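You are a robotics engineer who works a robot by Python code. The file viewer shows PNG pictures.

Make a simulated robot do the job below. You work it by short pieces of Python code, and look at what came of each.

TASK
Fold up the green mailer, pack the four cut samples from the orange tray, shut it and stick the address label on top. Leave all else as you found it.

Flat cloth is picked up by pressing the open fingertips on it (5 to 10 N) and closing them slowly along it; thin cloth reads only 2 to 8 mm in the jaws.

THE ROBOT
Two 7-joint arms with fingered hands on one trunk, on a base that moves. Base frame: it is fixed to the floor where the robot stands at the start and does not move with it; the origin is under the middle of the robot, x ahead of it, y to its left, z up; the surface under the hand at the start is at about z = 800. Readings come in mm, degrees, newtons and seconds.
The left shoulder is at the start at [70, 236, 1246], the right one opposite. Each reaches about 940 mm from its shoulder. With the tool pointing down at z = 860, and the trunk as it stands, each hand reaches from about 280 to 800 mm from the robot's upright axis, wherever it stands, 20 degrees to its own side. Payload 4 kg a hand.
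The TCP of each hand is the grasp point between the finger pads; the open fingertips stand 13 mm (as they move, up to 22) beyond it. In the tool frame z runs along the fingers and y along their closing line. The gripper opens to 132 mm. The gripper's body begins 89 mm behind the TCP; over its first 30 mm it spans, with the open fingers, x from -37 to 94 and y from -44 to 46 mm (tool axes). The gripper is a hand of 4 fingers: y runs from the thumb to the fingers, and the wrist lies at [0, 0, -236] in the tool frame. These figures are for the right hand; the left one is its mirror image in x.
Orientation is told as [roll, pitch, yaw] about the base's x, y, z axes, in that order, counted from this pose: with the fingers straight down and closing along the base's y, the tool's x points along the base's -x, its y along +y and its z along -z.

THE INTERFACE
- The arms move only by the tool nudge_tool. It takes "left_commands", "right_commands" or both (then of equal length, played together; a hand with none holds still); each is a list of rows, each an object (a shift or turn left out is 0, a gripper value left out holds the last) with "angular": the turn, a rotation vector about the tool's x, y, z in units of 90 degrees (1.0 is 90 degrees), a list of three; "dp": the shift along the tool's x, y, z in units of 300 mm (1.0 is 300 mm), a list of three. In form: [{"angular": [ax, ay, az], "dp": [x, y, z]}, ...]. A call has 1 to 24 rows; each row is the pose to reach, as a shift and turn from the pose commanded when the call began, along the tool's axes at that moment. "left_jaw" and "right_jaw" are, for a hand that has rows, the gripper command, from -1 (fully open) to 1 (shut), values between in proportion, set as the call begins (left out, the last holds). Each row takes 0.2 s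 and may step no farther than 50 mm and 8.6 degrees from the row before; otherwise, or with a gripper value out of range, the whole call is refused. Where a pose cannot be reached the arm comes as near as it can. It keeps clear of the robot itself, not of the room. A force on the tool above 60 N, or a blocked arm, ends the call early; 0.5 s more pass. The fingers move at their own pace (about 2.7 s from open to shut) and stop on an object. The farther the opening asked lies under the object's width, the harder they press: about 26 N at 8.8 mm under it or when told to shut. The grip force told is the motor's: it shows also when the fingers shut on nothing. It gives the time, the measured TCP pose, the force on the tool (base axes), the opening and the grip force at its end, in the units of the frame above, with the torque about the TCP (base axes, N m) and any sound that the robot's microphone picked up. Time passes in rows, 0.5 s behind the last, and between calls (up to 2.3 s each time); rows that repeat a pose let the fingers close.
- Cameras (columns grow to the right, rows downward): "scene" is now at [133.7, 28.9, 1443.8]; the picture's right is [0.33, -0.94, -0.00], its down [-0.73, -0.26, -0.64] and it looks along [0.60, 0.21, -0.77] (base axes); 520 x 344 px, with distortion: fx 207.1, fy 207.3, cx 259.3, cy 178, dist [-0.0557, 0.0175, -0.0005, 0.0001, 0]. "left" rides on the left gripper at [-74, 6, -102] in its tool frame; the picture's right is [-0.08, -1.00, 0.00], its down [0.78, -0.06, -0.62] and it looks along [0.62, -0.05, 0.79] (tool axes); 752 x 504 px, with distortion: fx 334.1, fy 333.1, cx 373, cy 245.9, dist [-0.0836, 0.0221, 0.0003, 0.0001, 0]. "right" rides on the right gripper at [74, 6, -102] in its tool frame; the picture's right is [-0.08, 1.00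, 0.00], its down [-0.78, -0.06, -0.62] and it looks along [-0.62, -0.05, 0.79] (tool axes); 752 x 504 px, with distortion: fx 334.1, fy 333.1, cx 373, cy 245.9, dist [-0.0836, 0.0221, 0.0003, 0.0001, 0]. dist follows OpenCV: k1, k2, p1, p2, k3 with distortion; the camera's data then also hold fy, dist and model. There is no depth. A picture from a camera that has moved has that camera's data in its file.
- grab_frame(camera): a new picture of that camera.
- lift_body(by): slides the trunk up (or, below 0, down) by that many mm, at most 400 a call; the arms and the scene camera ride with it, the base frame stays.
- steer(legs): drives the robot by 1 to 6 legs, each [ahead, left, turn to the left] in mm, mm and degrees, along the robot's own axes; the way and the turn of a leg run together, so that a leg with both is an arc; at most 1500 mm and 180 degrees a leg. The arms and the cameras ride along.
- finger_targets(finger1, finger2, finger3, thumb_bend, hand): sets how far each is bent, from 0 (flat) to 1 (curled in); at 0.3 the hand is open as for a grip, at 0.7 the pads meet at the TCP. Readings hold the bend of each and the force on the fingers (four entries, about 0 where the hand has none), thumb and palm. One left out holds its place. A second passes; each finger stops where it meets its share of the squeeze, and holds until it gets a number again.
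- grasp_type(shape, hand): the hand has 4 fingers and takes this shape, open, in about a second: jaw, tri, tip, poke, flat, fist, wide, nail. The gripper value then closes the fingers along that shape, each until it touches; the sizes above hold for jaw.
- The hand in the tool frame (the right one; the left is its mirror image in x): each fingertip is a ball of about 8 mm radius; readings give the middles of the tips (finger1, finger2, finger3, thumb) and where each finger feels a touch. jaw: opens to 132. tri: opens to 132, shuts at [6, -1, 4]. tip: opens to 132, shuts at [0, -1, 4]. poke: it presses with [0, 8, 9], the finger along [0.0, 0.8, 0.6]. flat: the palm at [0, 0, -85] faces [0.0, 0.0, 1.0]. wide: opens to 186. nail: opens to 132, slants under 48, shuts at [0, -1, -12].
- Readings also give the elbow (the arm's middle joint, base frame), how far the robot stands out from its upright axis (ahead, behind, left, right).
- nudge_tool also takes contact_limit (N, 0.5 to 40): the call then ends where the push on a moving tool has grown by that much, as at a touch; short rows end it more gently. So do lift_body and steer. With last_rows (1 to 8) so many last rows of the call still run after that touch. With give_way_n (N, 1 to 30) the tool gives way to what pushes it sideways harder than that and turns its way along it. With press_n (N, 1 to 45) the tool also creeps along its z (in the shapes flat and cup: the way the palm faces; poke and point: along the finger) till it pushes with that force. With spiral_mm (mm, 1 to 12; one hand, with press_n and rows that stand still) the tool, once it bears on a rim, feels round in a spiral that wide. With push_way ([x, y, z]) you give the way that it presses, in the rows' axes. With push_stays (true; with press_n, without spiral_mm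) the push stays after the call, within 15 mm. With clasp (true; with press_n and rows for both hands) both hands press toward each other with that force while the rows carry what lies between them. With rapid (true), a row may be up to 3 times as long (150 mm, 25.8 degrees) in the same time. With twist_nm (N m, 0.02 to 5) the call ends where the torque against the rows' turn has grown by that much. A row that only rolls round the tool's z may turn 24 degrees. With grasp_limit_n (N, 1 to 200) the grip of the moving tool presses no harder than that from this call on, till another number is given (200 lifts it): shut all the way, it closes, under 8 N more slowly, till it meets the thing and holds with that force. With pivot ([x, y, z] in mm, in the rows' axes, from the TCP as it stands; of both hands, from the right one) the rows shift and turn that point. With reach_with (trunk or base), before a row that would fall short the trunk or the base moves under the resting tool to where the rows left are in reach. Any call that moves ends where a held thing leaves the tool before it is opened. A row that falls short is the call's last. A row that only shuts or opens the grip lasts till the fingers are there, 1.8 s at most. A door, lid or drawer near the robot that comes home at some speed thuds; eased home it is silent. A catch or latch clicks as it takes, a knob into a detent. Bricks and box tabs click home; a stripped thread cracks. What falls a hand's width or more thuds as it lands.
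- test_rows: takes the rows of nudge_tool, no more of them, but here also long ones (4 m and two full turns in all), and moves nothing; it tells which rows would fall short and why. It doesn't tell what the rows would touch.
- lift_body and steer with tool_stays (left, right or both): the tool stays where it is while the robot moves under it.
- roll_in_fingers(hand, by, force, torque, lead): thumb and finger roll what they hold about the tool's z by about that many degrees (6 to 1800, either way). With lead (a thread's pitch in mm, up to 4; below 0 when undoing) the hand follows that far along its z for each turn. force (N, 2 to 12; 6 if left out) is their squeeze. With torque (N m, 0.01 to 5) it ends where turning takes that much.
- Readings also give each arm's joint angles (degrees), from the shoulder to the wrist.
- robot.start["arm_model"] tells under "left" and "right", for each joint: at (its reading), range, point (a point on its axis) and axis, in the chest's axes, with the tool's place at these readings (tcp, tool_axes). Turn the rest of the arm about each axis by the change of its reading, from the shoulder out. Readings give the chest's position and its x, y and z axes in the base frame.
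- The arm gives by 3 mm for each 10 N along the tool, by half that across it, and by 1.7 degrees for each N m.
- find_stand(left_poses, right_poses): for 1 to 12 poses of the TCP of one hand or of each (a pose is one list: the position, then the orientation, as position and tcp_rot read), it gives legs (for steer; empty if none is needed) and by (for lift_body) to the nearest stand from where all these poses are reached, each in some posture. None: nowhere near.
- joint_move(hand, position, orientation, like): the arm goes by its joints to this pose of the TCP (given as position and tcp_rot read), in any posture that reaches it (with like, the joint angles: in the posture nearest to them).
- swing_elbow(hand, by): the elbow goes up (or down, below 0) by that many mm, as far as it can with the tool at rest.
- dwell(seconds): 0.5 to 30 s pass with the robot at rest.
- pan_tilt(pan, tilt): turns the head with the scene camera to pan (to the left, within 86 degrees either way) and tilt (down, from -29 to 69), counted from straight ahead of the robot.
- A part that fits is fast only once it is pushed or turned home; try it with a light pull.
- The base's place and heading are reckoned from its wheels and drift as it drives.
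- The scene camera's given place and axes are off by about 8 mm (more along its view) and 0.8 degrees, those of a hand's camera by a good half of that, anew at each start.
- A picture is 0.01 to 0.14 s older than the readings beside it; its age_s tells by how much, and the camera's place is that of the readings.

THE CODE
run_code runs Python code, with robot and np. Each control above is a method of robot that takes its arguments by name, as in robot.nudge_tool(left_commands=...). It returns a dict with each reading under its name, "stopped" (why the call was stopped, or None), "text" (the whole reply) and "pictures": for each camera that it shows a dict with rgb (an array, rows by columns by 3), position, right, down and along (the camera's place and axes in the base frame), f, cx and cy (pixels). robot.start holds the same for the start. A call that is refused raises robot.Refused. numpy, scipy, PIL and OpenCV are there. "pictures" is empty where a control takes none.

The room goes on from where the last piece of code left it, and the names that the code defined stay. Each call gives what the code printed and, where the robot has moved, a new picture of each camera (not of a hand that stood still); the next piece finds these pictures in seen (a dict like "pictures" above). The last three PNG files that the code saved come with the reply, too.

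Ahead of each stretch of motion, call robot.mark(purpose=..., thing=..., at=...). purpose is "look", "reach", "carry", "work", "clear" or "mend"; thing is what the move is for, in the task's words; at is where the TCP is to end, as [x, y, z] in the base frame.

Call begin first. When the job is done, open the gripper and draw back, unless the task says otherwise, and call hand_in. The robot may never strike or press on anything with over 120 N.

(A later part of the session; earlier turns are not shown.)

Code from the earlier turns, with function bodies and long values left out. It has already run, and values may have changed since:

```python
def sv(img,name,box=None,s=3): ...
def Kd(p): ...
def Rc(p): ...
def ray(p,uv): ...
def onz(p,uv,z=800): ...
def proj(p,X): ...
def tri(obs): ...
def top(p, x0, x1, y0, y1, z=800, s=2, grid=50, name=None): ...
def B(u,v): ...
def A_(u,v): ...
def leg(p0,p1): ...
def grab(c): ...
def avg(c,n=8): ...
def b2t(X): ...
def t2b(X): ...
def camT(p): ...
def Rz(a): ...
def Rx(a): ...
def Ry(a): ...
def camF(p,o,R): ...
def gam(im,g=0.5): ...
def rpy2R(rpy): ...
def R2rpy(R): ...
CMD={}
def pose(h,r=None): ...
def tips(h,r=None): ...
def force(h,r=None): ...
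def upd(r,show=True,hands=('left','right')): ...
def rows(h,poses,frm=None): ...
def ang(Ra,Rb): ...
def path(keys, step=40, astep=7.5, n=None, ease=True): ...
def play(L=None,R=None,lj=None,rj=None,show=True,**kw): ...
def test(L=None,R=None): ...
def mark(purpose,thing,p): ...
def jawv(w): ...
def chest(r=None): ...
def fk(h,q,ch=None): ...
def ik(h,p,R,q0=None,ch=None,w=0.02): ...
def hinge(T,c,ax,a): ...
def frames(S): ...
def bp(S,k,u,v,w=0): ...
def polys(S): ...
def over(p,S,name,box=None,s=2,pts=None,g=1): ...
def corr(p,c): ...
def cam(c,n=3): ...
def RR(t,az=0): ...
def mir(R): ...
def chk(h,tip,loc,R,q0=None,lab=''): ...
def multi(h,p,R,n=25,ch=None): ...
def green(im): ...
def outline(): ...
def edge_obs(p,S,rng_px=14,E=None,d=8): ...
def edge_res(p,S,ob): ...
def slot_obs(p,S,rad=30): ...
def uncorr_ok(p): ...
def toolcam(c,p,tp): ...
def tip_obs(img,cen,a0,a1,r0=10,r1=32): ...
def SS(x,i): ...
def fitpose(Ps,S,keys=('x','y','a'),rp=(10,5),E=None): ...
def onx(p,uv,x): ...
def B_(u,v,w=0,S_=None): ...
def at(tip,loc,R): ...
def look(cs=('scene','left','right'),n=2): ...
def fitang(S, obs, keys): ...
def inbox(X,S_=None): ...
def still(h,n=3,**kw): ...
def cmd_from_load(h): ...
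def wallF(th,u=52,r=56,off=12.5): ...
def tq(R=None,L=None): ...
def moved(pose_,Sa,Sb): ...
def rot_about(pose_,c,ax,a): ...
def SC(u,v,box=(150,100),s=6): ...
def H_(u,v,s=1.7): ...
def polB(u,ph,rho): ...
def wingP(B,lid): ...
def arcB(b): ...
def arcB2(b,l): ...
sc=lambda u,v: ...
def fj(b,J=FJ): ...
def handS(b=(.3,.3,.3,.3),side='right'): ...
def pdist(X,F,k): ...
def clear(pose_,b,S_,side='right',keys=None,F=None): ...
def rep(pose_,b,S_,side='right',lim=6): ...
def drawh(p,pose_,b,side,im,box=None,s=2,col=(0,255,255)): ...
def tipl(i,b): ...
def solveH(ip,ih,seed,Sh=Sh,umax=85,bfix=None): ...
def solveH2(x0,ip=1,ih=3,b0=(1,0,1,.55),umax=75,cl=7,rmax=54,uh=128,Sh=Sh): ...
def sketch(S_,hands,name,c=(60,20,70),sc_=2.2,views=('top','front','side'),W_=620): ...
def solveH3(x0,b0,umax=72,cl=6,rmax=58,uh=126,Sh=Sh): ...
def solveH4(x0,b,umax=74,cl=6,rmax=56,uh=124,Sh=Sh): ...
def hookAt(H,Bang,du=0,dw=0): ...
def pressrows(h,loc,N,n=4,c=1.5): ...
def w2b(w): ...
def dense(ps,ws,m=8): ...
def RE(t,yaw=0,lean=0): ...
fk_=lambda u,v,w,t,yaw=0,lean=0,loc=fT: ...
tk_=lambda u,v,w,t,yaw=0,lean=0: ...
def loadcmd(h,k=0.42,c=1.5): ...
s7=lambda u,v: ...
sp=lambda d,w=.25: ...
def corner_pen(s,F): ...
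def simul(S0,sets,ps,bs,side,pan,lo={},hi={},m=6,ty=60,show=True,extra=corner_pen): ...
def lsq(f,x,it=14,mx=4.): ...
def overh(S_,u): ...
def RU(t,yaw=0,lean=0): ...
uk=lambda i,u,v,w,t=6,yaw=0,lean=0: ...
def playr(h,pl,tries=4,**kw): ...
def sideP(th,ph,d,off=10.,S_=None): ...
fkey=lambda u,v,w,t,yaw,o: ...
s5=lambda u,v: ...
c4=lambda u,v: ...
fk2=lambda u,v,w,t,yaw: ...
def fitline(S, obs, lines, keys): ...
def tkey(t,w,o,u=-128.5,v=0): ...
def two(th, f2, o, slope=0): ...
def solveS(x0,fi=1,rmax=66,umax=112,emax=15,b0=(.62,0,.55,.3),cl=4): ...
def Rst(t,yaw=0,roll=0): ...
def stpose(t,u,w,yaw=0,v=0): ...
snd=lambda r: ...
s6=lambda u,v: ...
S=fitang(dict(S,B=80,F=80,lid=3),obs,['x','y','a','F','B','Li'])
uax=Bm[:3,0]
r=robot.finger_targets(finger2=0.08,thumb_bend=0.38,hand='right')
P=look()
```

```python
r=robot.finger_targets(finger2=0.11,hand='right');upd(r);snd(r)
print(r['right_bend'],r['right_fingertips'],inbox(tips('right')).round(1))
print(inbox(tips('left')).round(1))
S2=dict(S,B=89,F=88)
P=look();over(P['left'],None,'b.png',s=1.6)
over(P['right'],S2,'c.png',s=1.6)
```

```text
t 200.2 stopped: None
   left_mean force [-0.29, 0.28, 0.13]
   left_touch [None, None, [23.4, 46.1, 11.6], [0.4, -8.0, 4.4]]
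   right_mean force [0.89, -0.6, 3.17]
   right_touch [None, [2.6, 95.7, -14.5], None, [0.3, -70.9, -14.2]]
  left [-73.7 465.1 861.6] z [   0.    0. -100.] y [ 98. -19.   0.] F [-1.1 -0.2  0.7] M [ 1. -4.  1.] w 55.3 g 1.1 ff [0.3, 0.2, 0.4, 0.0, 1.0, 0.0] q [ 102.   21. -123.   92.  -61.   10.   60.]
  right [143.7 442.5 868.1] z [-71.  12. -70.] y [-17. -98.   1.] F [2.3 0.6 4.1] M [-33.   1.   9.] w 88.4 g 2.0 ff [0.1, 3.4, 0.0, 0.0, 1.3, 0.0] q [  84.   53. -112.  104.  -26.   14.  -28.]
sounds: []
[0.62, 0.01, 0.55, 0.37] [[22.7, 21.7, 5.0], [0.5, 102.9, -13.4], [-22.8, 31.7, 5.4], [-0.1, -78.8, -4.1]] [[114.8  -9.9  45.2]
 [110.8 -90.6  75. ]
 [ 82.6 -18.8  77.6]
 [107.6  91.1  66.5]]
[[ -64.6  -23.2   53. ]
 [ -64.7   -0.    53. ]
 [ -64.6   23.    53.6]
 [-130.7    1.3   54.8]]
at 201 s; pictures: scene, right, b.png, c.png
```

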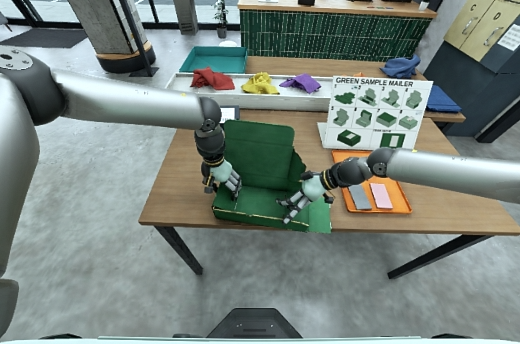

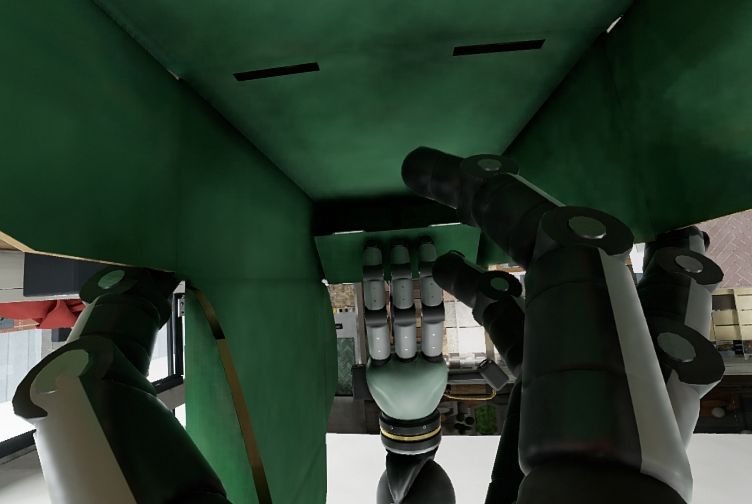

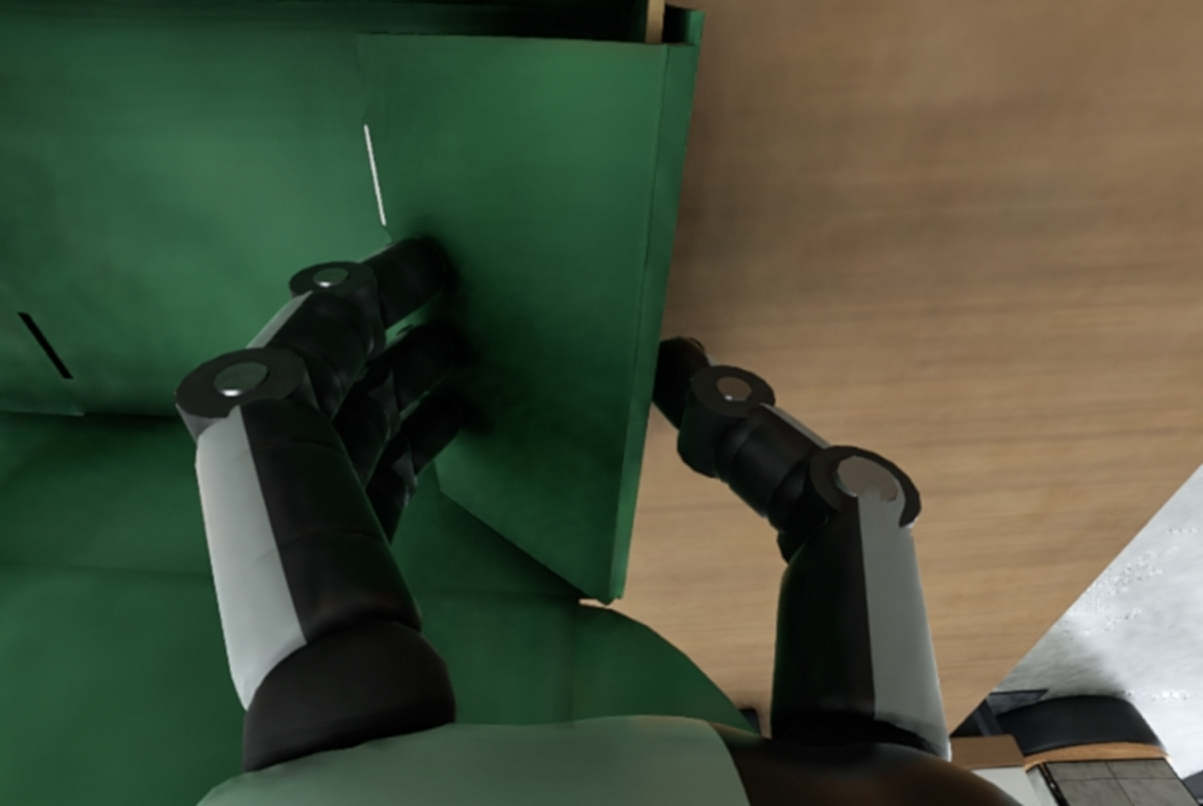

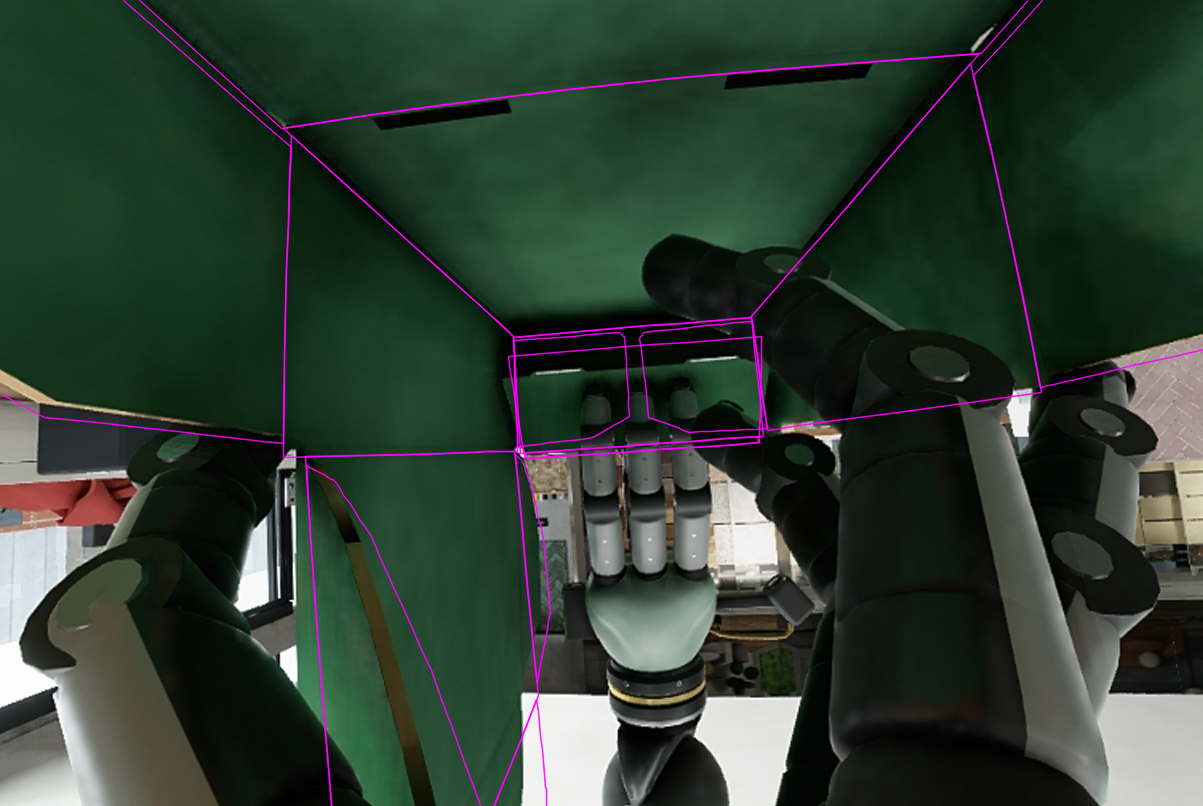

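```python
over(P['right'],None,'a.png',(440,0,752,300),3.5,g=0.6)
over(P['left'],None,'b.png',(300,0,480,80),6,g=0.55)
over(P['right'],None,'c.png',(290,170,510,300),5,g=0.45)
```

```text
at 201 s; pictures: a.png, b.png, c.png
```

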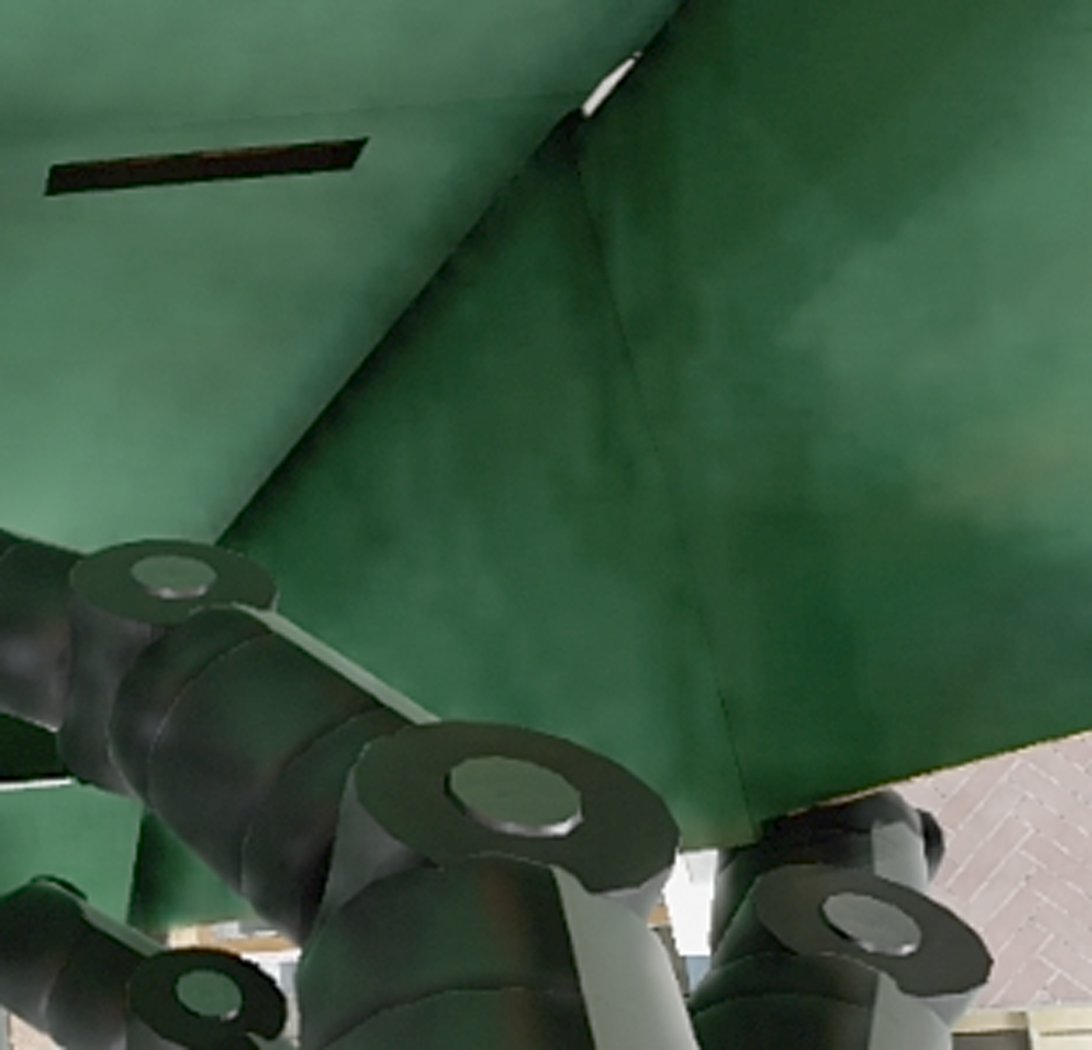

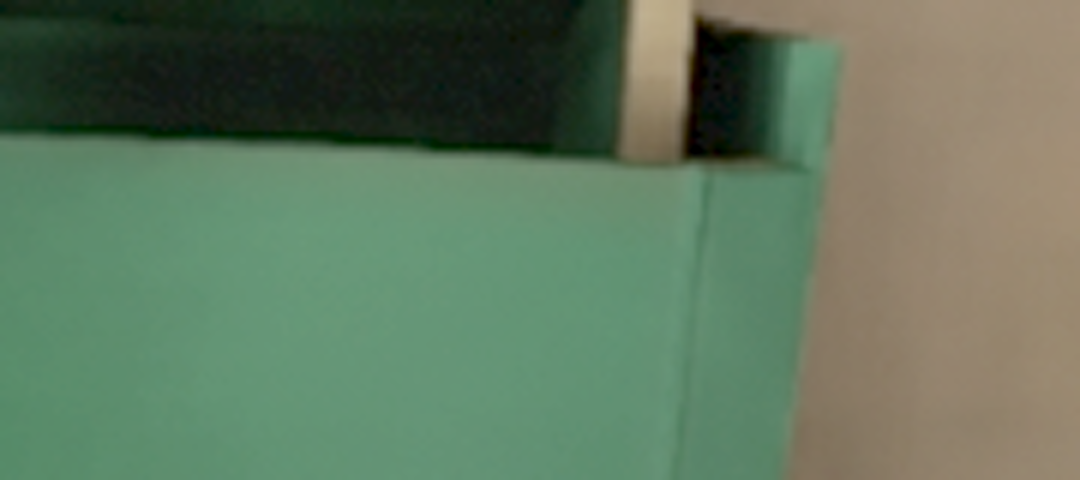

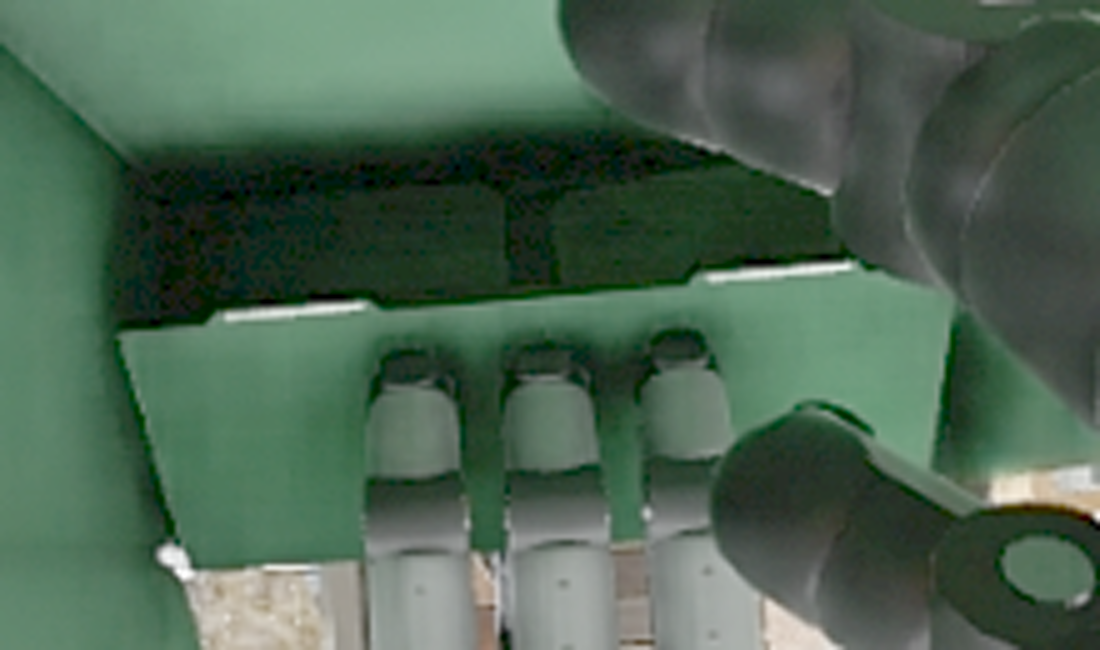

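```python
S2=fitang(dict(S,B=89,F=86),[(P['right'],'F',(116,-151),(656.3,240))],['F'])
r=robot.finger_targets(finger2=0.15,hand='right');upd(r);snd(r)
print(r['right_bend'],r['right_fingertips'],inbox(tips('right')).round(1))
P=look()
over(P['right'],None,'a.png',(440,0,752,300),3.5,g=0.6)
over(P['left'],None,'b.png',(200,0,520,400),2.5,g=0.55)
over(P['right'],None,'c.png',(290,170,510,300),5,g=0.45)
```

```text
{'F': 86.3} [0.6 4. ]
t 201.8 stopped: None
   left_mean force [-0.29, 0.15, 0.76]
   left_touch [None, [0.9, 45.9, 11.8], None, [-0.5, -6.5, 4.5]]
   right_mean force [0.46, 0.64, 3.14]
   right_touch [None, [2.7, 91.6, -14.6], None, [-0.4, -62.5, -3.5]]
  left [-74.3 465.3 862.1] z [   0.    0. -100.] y [ 98. -19.   0.] F [-0.1  0.6  0.7] M [ 1. -3.  1.] w 54.7 g 0.8 ff [0.1, 0.6, 0.2, 0.0, 0.4, 0.1] q [ 102.   21. -123.   92.  -61.   10.   60.]
  right [143.9 443.3 868.3] z [-71.  12. -70.] y [-18. -98.   1.] F [-0.7  1.9  2.9] M [-29.   1.   8.] w 80.0 g 2.6 ff [0.1, 2.8, 0.0, 0.0, 2.4, 0.0] q [  84.   53. -112.  104.  -26.   13.  -28.]
sounds: []
[0.62, 0.04, 0.55, 0.38] [[22.7, 21.7, 5.0], [0.1, 100.2, -11.1], [-22.8, 31.7, 5.4], [0.0, -71.5, -4.6]] [[114.8  -9.   45.2]
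 [108.8 -87.1  73.4]
 [ 82.6 -18.   77.7]
 [108.1  84.6  67.3]]
at 202 s; pictures: scene, right, a.png, b.png, c.png
```

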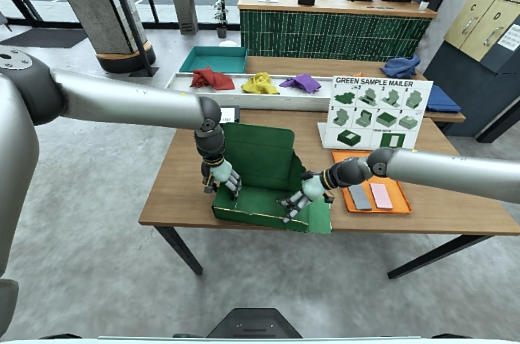

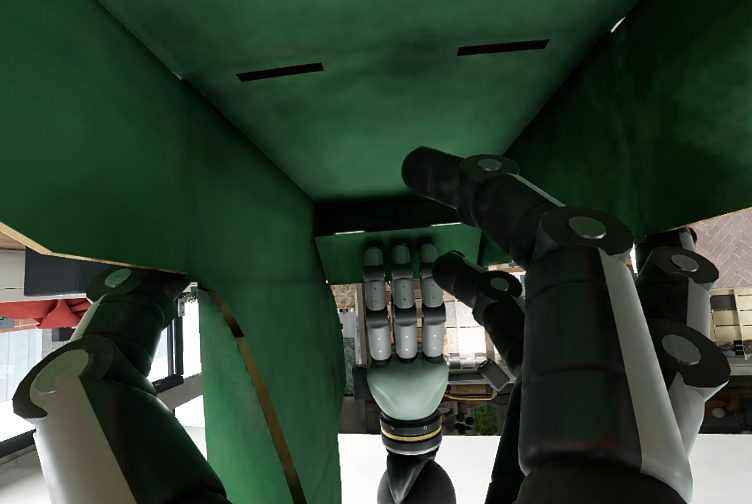

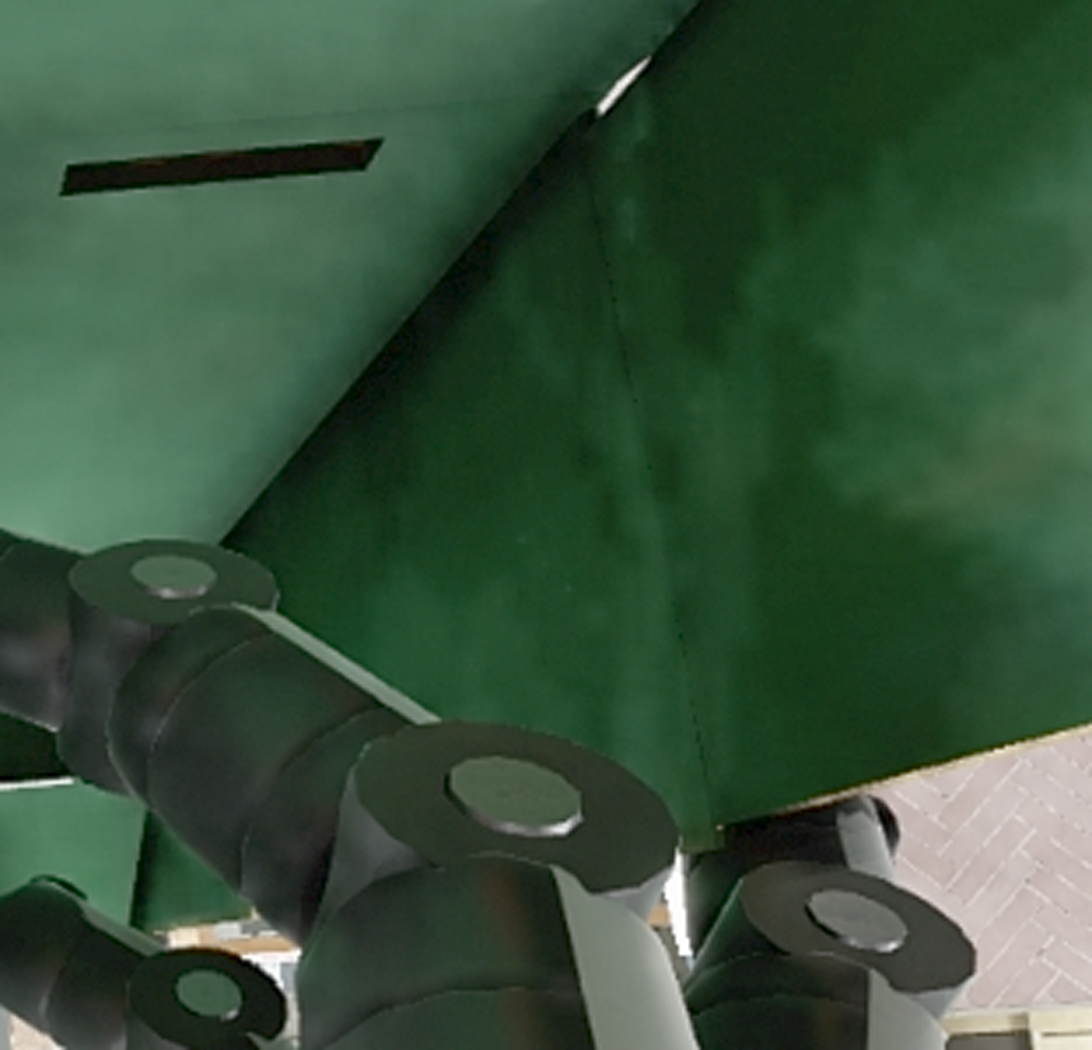

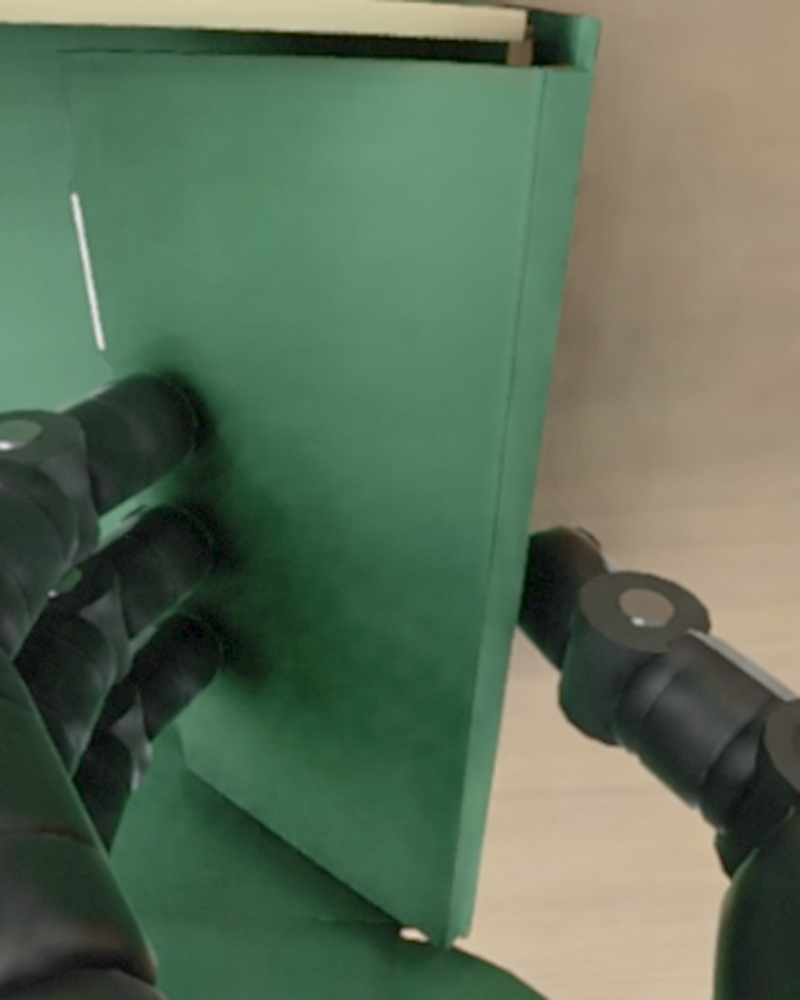

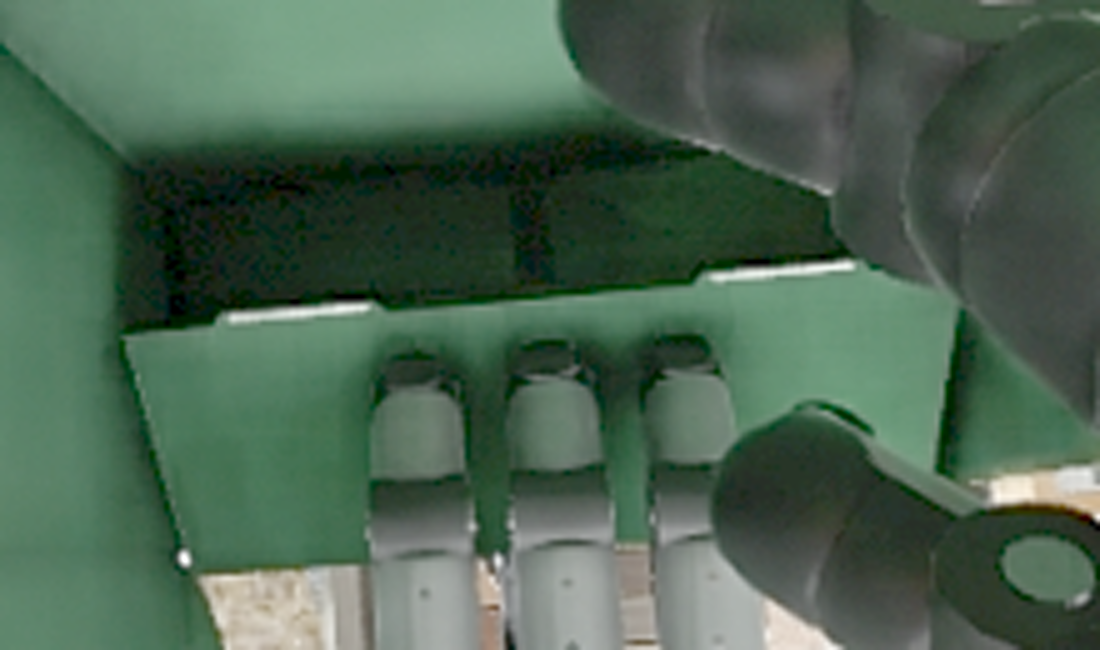

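```python
S.update(F=89.5,B=91.5)
p,R=pose('left');print(inbox(p),inbox(CMD['left'][0]))
q=p+uax*0.5+np.array([0,0,-13.])
mark('work','green mailer: press left inner wall out against the ears',q)
pl=path([(p,R),(q,R)],n=8,ease=False)+[(q,R)]*3
r=play(L=pl,lj=1,grasp_limit_n=20);snd(r)
print(r['left_bend'],r['left_touch'],inbox(tips('left')).round(1))
P=look()
over(P['left'],None,'b.png',(200,0,520,400),2.5,g=0.55)
over(P['right'],None,'c.png',(290,170,510,300),5,g=0.45)
```

```text
[-115.9    1.5   58.6] [-112.8    2.5   59.5]
t 204.5 stopped: None
   left_mean force [-6.45, -0.13, 3.21]
   left_touch [[-22.1, 24.2, 5.1], None, [22.8, 21.8, 4.8], [-0.5, 10.5, -0.2]]
   right_mean force [3.9, 0.24, 1.84]
   right_touch [None, [2.2, 89.5, -15.5], None, [-0.4, -63.7, -5.3]]
   left joints allow a turn about the tool's z of [240.0, -120.0]
  left [-79.2 465.3 847.7] z [  -0.    0. -100.] y [ 98. -19.  -0.] F [-6.5  1.   1.4] M [ 0. -7. -1.] w 16.8 g 20.3 ff [1.4, 0.0, 1.6, 0.0, 10.5, 0.0] q [ 101.   21. -124.   92.  -60.    9.   60.]
  right [144.8 442.5 867.2] z [-71.  13. -70.] y [-18. -98.   0.] F [ 5.8 -0.3  2.6] M [ -2.  10. -13.] w 80.1 g 4.2 ff [0.1, 2.5, 0.2, 0.0, 3.8, 1.9] q [  84.   53. -112.  105.  -25.   13.  -28.]
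sounds: []
[0.57, 0.56, 0.58, 0.7] [[-22.1, 24.2, 5.1], None, [22.8, 21.8, 4.8], [-0.5, 10.5, -0.2]] [[ -91.4  -23.5   39.5]
 [ -89.5   -0.7   38.7]
 [ -91.1   23.2   40.4]
 [-116.7    1.8   44.2]]
at 205 s; pictures: scene, left, b.png, c.png
```

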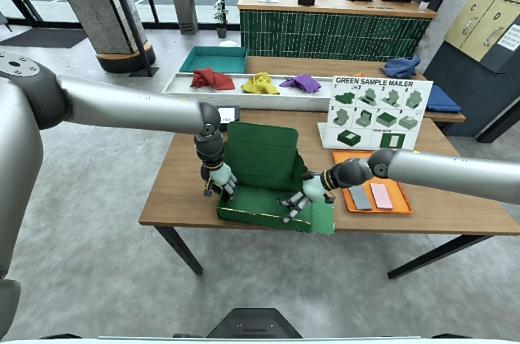

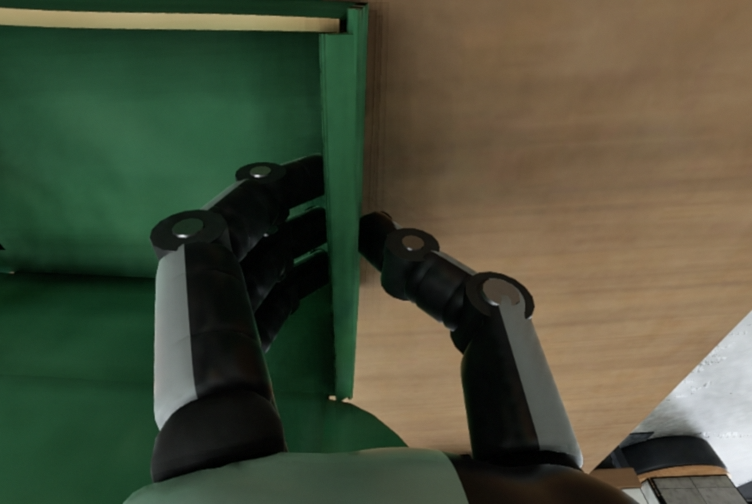

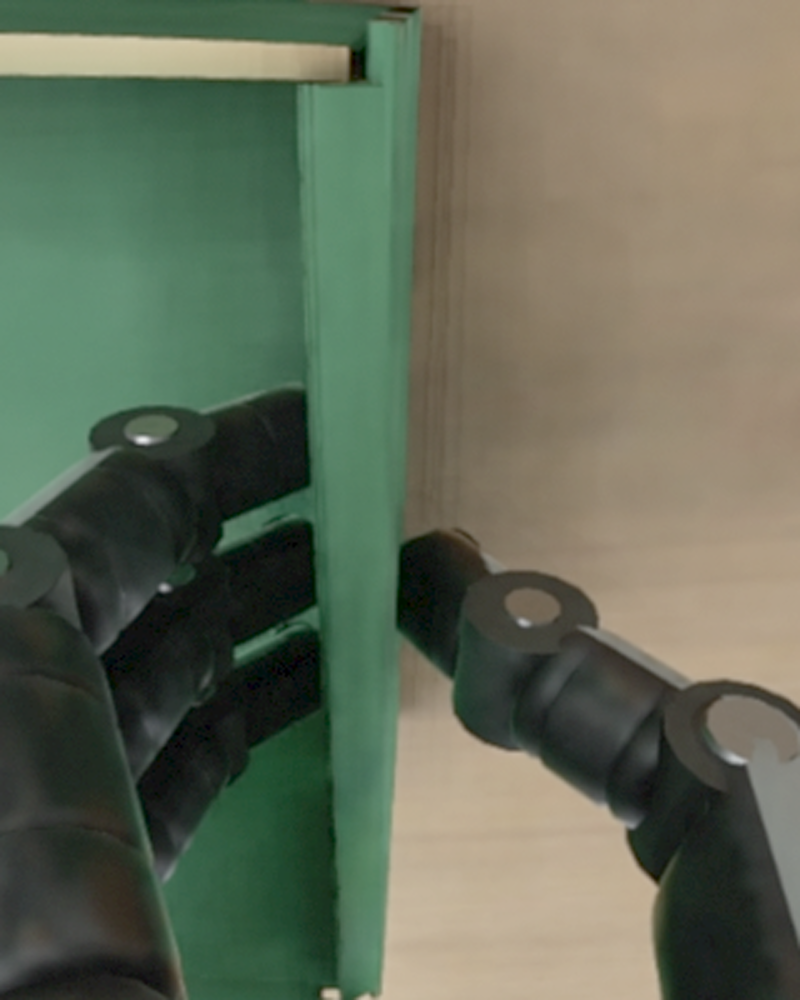

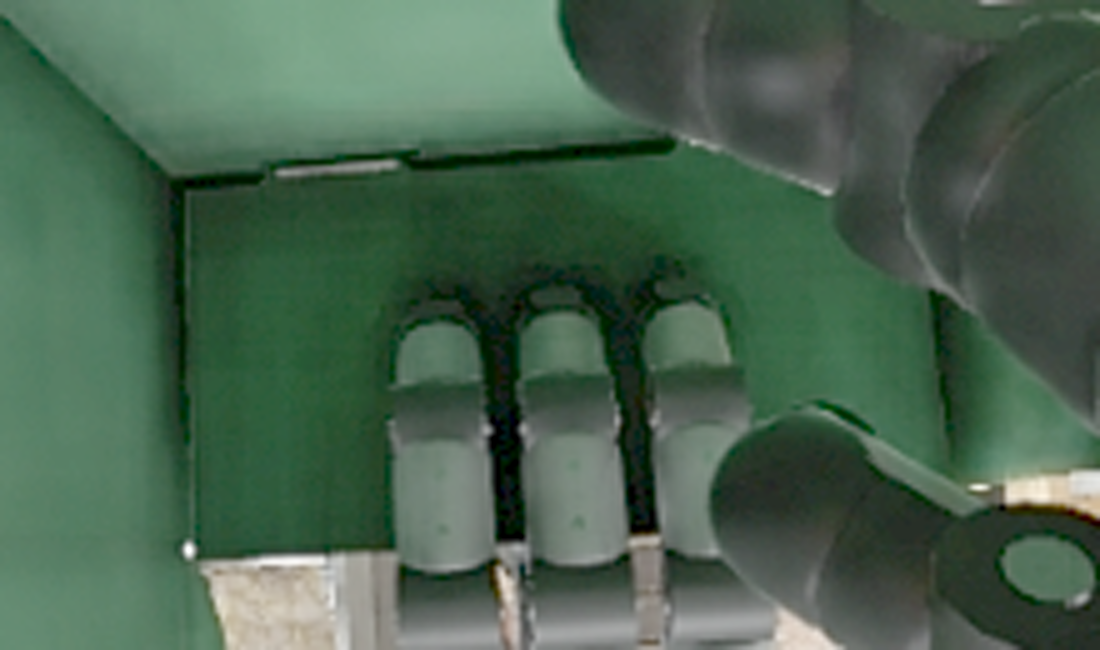

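```python
r=robot.dwell(seconds=0.5);upd(r);snd(r)
print(r['left_bend'],r['left_fingertips'],r['left_touch'],inbox(tips('left')).round(1))
P=look()
over(P['left'],S,'b.png',None,1.6,g=0.7)
over(P['right'],S,'a.png',None,1.6,g=0.7)
over(P['right'],None,'c.png',(290,170,510,300),5,g=0.45)
```

```text
t 205.4 stopped: None
   left_mean force [-6.49, -0.37, 2.49]
   left_touch [[-23.8, 22.6, 4.2], [0.1, 21.0, 4.9], [22.7, 21.0, 4.0], [-0.1, 9.9, 0.9]]
   right_mean force [4.71, 0.6, 2.38]
   right_touch [None, [3.5, 89.7, -15.5], None, [0.1, -62.5, -4.3]]
  left [-79.  465.1 847.7] z [  -0.    0. -100.] y [ 98. -19.  -0.] F [-7.2  0.8  2.4] M [-1. -2. -1.] w 13.9 g 20.1 ff [3.1, 1.5, 3.5, 0.0, 14.7, 0.0] q [ 101.   21. -124.   92.  -60.    9.   60.]
  right [144.9 442.6 867.2] z [-71.  13. -70.] y [-18. -98.   0.] F [4.7 0.3 2.3] M [-4.  8. -9.] w 80.6 g 4.6 ff [0.0, 2.4, 0.0, 0.1, 3.8, 1.7] q [  84.   53. -112.  105.  -25.   13.  -28.]
sounds: []
[0.58, 0.58, 0.59, 0.7] [[-23.2, 28.1, 4.9], [0.2, 28.1, 3.4], [24.2, 26.7, 4.0], [-0.1, 4.1, 1.1]] [[-23.8, 22.6, 4.2], [0.1, 21.0, 4.9], [22.7, 21.0, 4.0], [-0.1, 9.9, 0.9]] [[ -93.2  -23.5   39.2]
 [ -92.4   -0.1   40.7]
 [ -93.1   23.9   40.1]
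 [-116.4    0.4   43.1]]
at 205 s; pictures: scene, b.png, a.png, c.png
```

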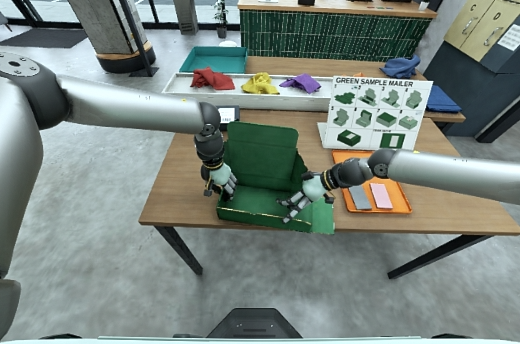

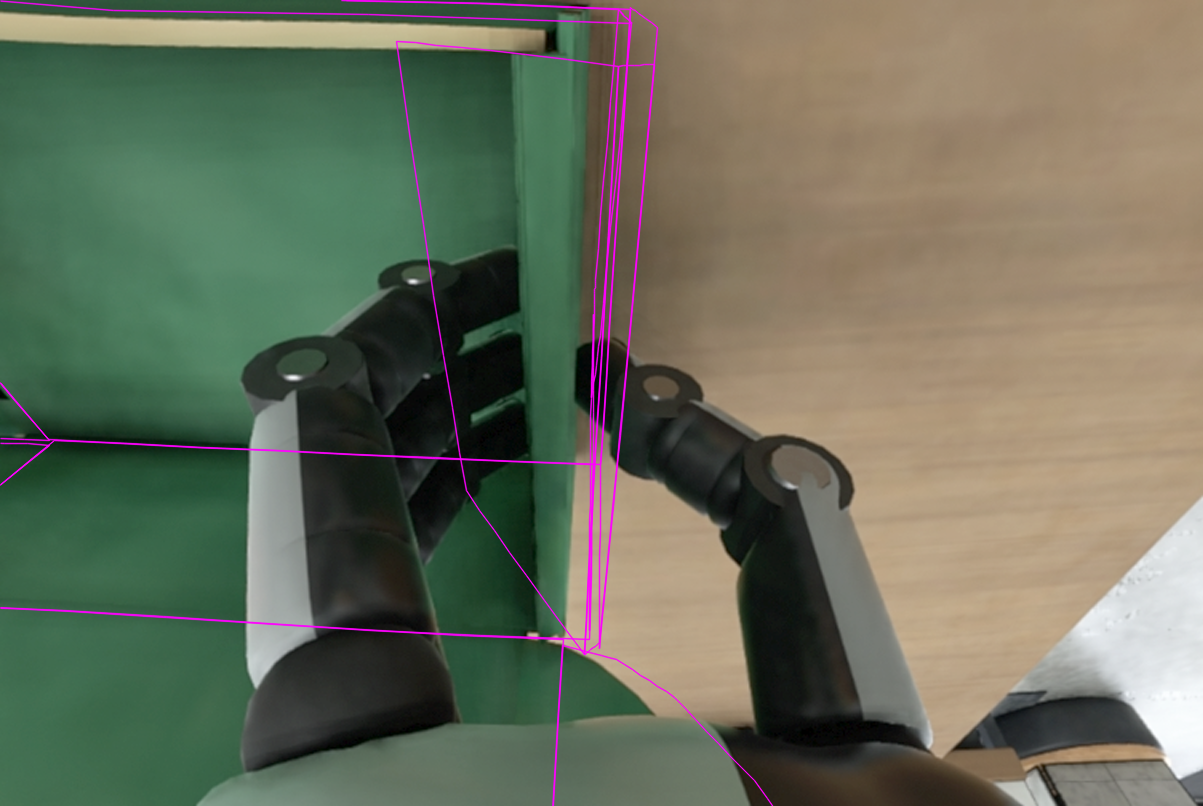

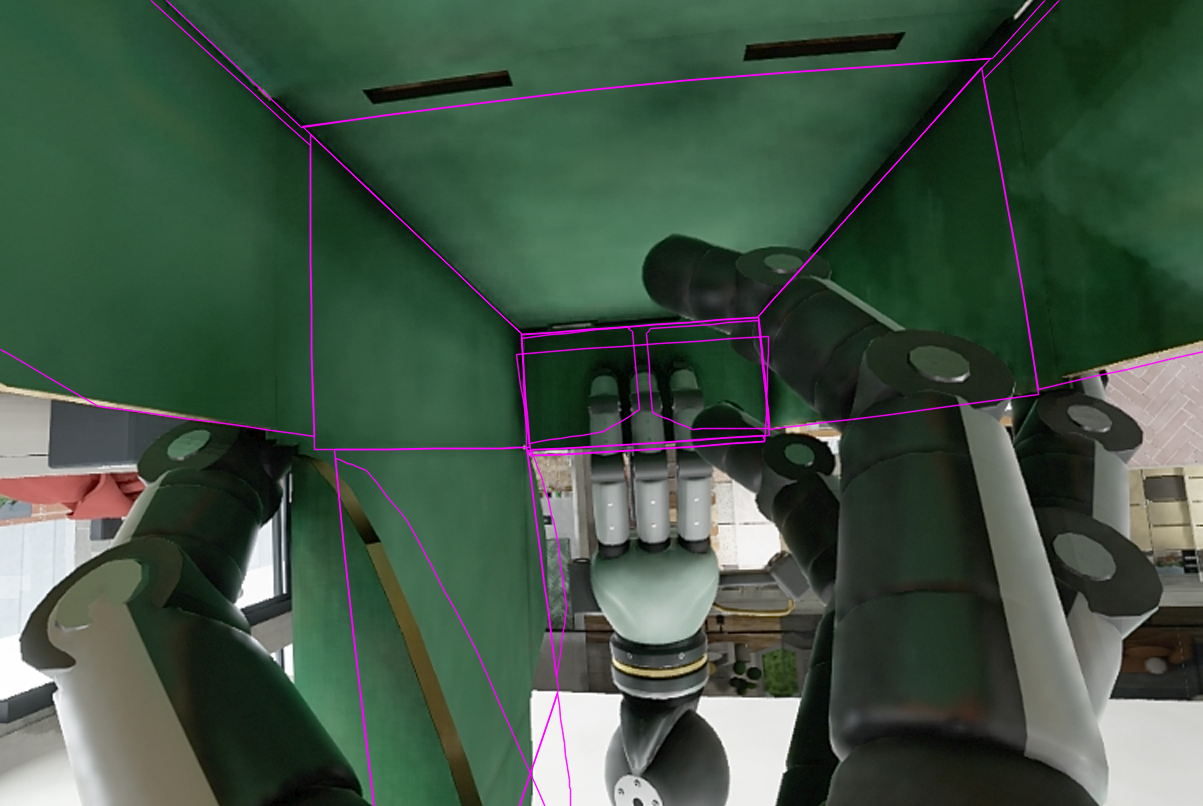

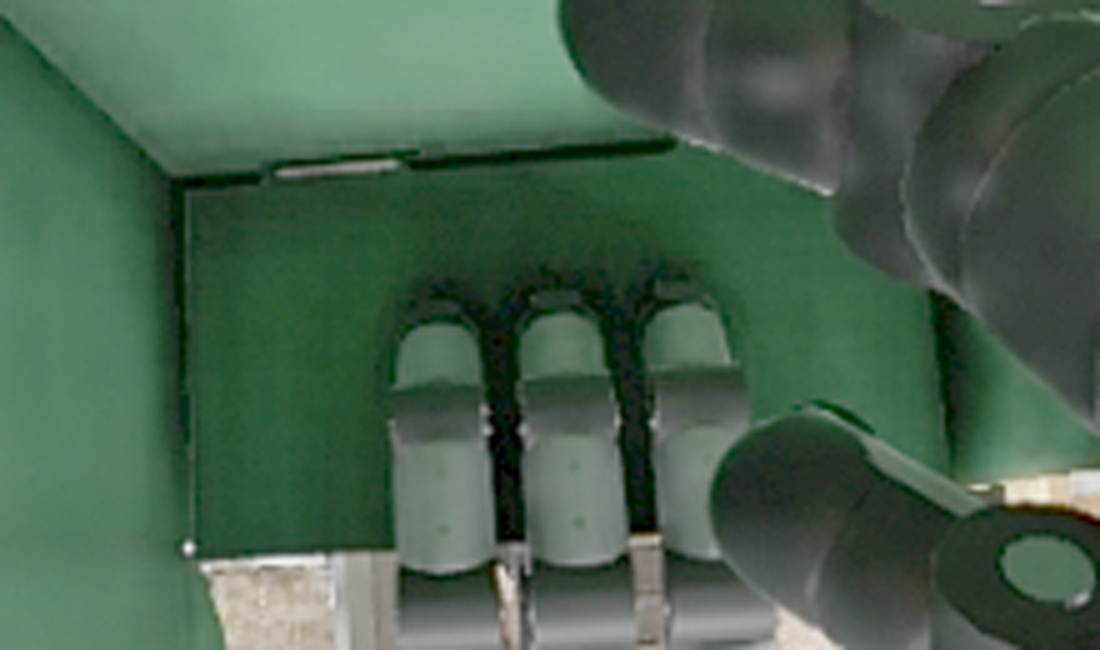

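```python
p,R=CMD['left']
q=p-uax*4+np.array([0,0,-10.])
mark('work','green mailer: press left wall down so the tabs click',q)
pl=path([(p,R),(p-uax*3.5+np.array([0,0,-2.]),R),(q,R)],n=6,ease=False)+[(q,R)]
r=play(L=pl);snd(r)
print(r['left_bend'],r['left_fingertips'],inbox(tips('left')).round(1))
P=look()
over(P['left'],None,'b.png',(200,0,520,400),2.5,g=0.55)
over(P['right'],None,'c.png',(290,170,510,300),5,g=0.45)
```

```text
t 206.9 stopped: None
   left_touch [[-23.3, 21.7, 3.5], [-0.1, 20.4, 2.3], [23.3, 20.1, 3.9], [0.1, 11.9, 0.3]]
   right_touch [None, [3.0, 87.8, -16.6], None, [0.6, -63.0, -5.5]]
   left joints allow a turn about the tool's z of [240.0, -120.0]
  left [-79.3 464.4 846.4] z [   1.    0. -100.] y [ 98. -19.   1.] F [-2.4 -0.3 14.1] M [ -4. -28.   2.] w 13.7 g 20.1 ff [5.2, 2.8, 4.1, 0.0, 14.2, 0.0] q [ 100.   21. -124.   91.  -60.    9.   59.]
  right [145.  442.3 867.3] z [-71.  13. -70.] y [-18. -98.   0.] F [3.7 0.4 1.7] M [-6.  8. -5.] w 80.3 g 3.2 ff [0.0, 2.5, 0.0, 0.0, 4.1, 1.2] q [  84.   53. -112.  104.  -25.   13.  -28.]
sounds: []
[0.59, 0.59, 0.6, 0.7] [[-23.2, 26.9, 3.8], [-0.5, 27.7, 3.1], [22.4, 26.5, 4.2], [0.3, 5.3, -0.3]] [[ -94.6  -24.4   39.2]
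 [ -93.    -1.7   39.9]
 [ -93.4   21.2   38.9]
 [-115.4   -0.1   43.2]]
at 207 s; pictures: scene, b.png, c.png
```

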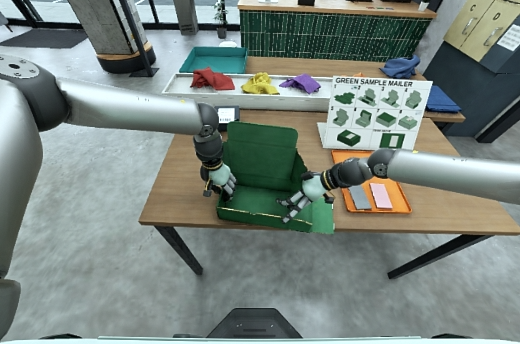

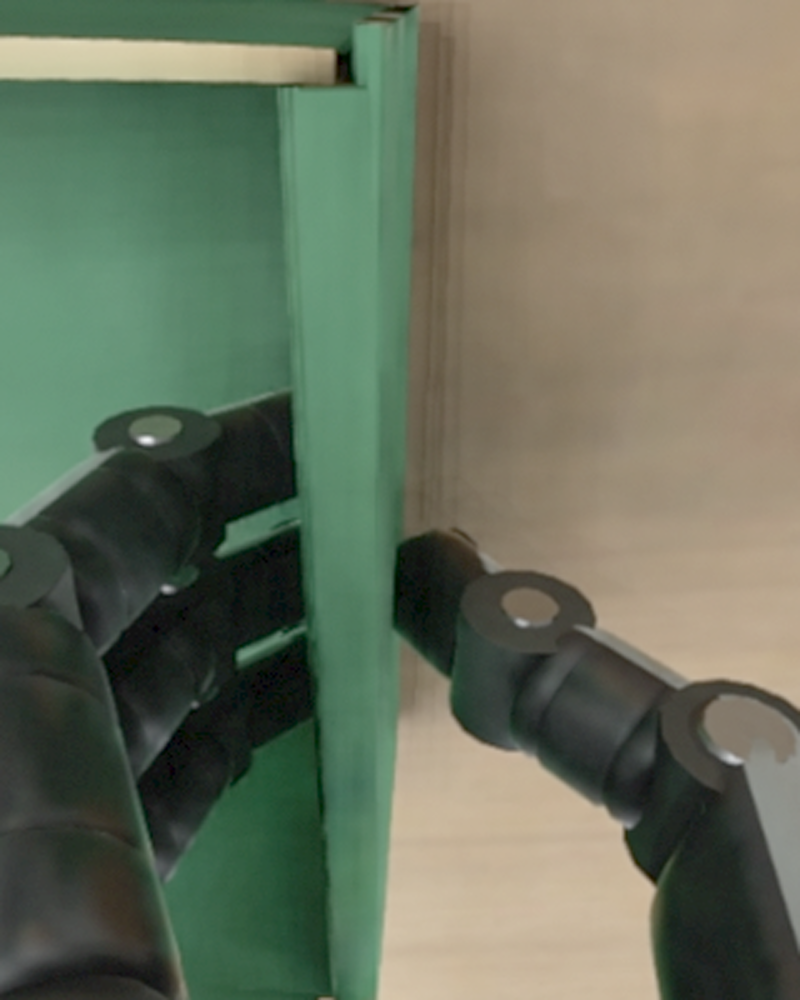

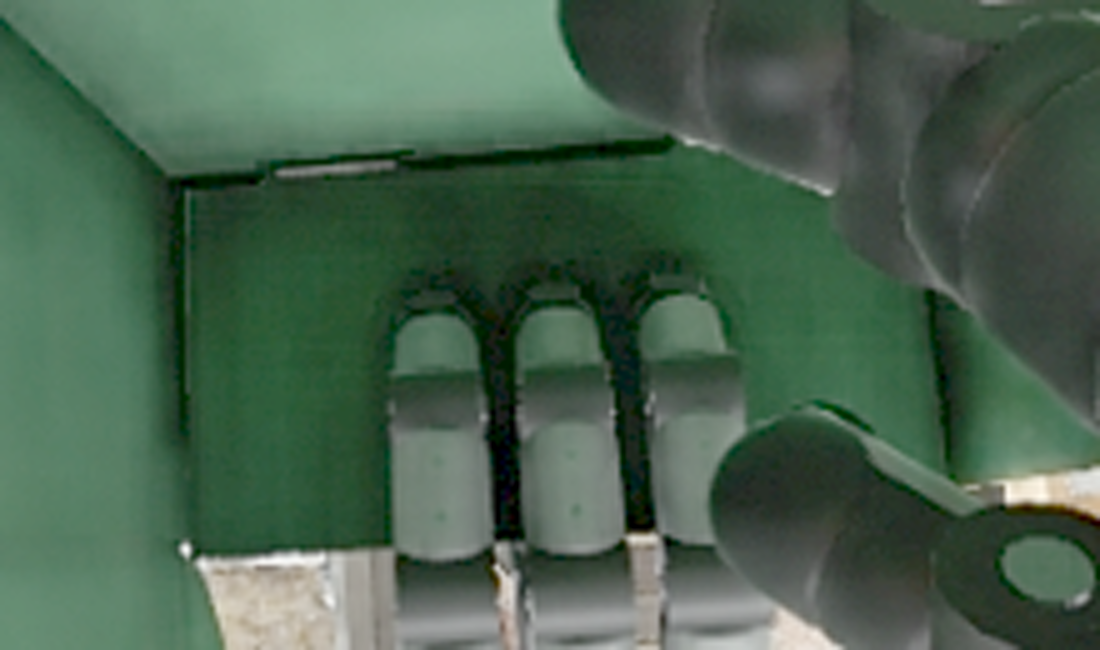

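```python
p,R=CMD['left']
q=p+np.array([0,0,-15.])
mark('work','green mailer: press left wall down so the tabs click',q)
pl=path([(p,R),(q,R)],n=6,ease=False)+[(q,R)]
r=play(L=pl,grasp_limit_n=30);snd(r)
print(r['left_bend'],r['left_fingertips'],inbox(tips('left')).round(1))
P=look()
over(P['left'],None,'b.png',(200,0,520,400),2.5,g=0.55)
over(P['right'],None,'c.png',(290,170,510,300),5,g=0.45)
```

```text
t 208.6 stopped: None
   left_touch [[-22.1, 24.4, 4.1], [0.6, 23.3, 2.8], [22.6, 21.4, 3.8], [-0.2, 13.0, -3.1]]
   right_touch [None, [3.2, 89.1, -15.1], None, [-0.6, -63.8, -4.6]]
   left joints allow a turn about the tool's z of [240.0, -120.0]
  left [-81.1 466.9 839.6] z [   2.    1. -100.] y [ 98. -19.   2.] F [-11.2  -4.4  36.4] M [-15. -78.  -6.] w 16.7 g 26.3 ff [8.8, 6.5, 8.7, 0.0, 34.5, 0.0] q [  99.   22. -123.   90.  -58.    8.   58.]
  right [144.8 441.8 867.6] z [-71.  13. -70.] y [-18. -98.   0.] F [5.3 1.7 1.1] M [ -9.  13. -10.] w 80.9 g 3.3 ff [0.1, 2.1, 0.0, 0.0, 4.7, 0.9] q [  84.   53. -112.  104.  -25.   13.  -28.]
sounds: []
[0.58, 0.58, 0.59, 0.73] [[-23.4, 29.3, 4.3], [-0.5, 28.7, 4.9], [23.1, 27.1, 4.2], [-0.6, 8.6, -3.3]] [[ -94.3  -22.3   32.2]
 [ -94.1    0.6   31.8]
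 [ -94.9   24.3   32.7]
 [-114.4    1.1   39.6]]
at 209 s; pictures: scene, left, b.png, c.png
```

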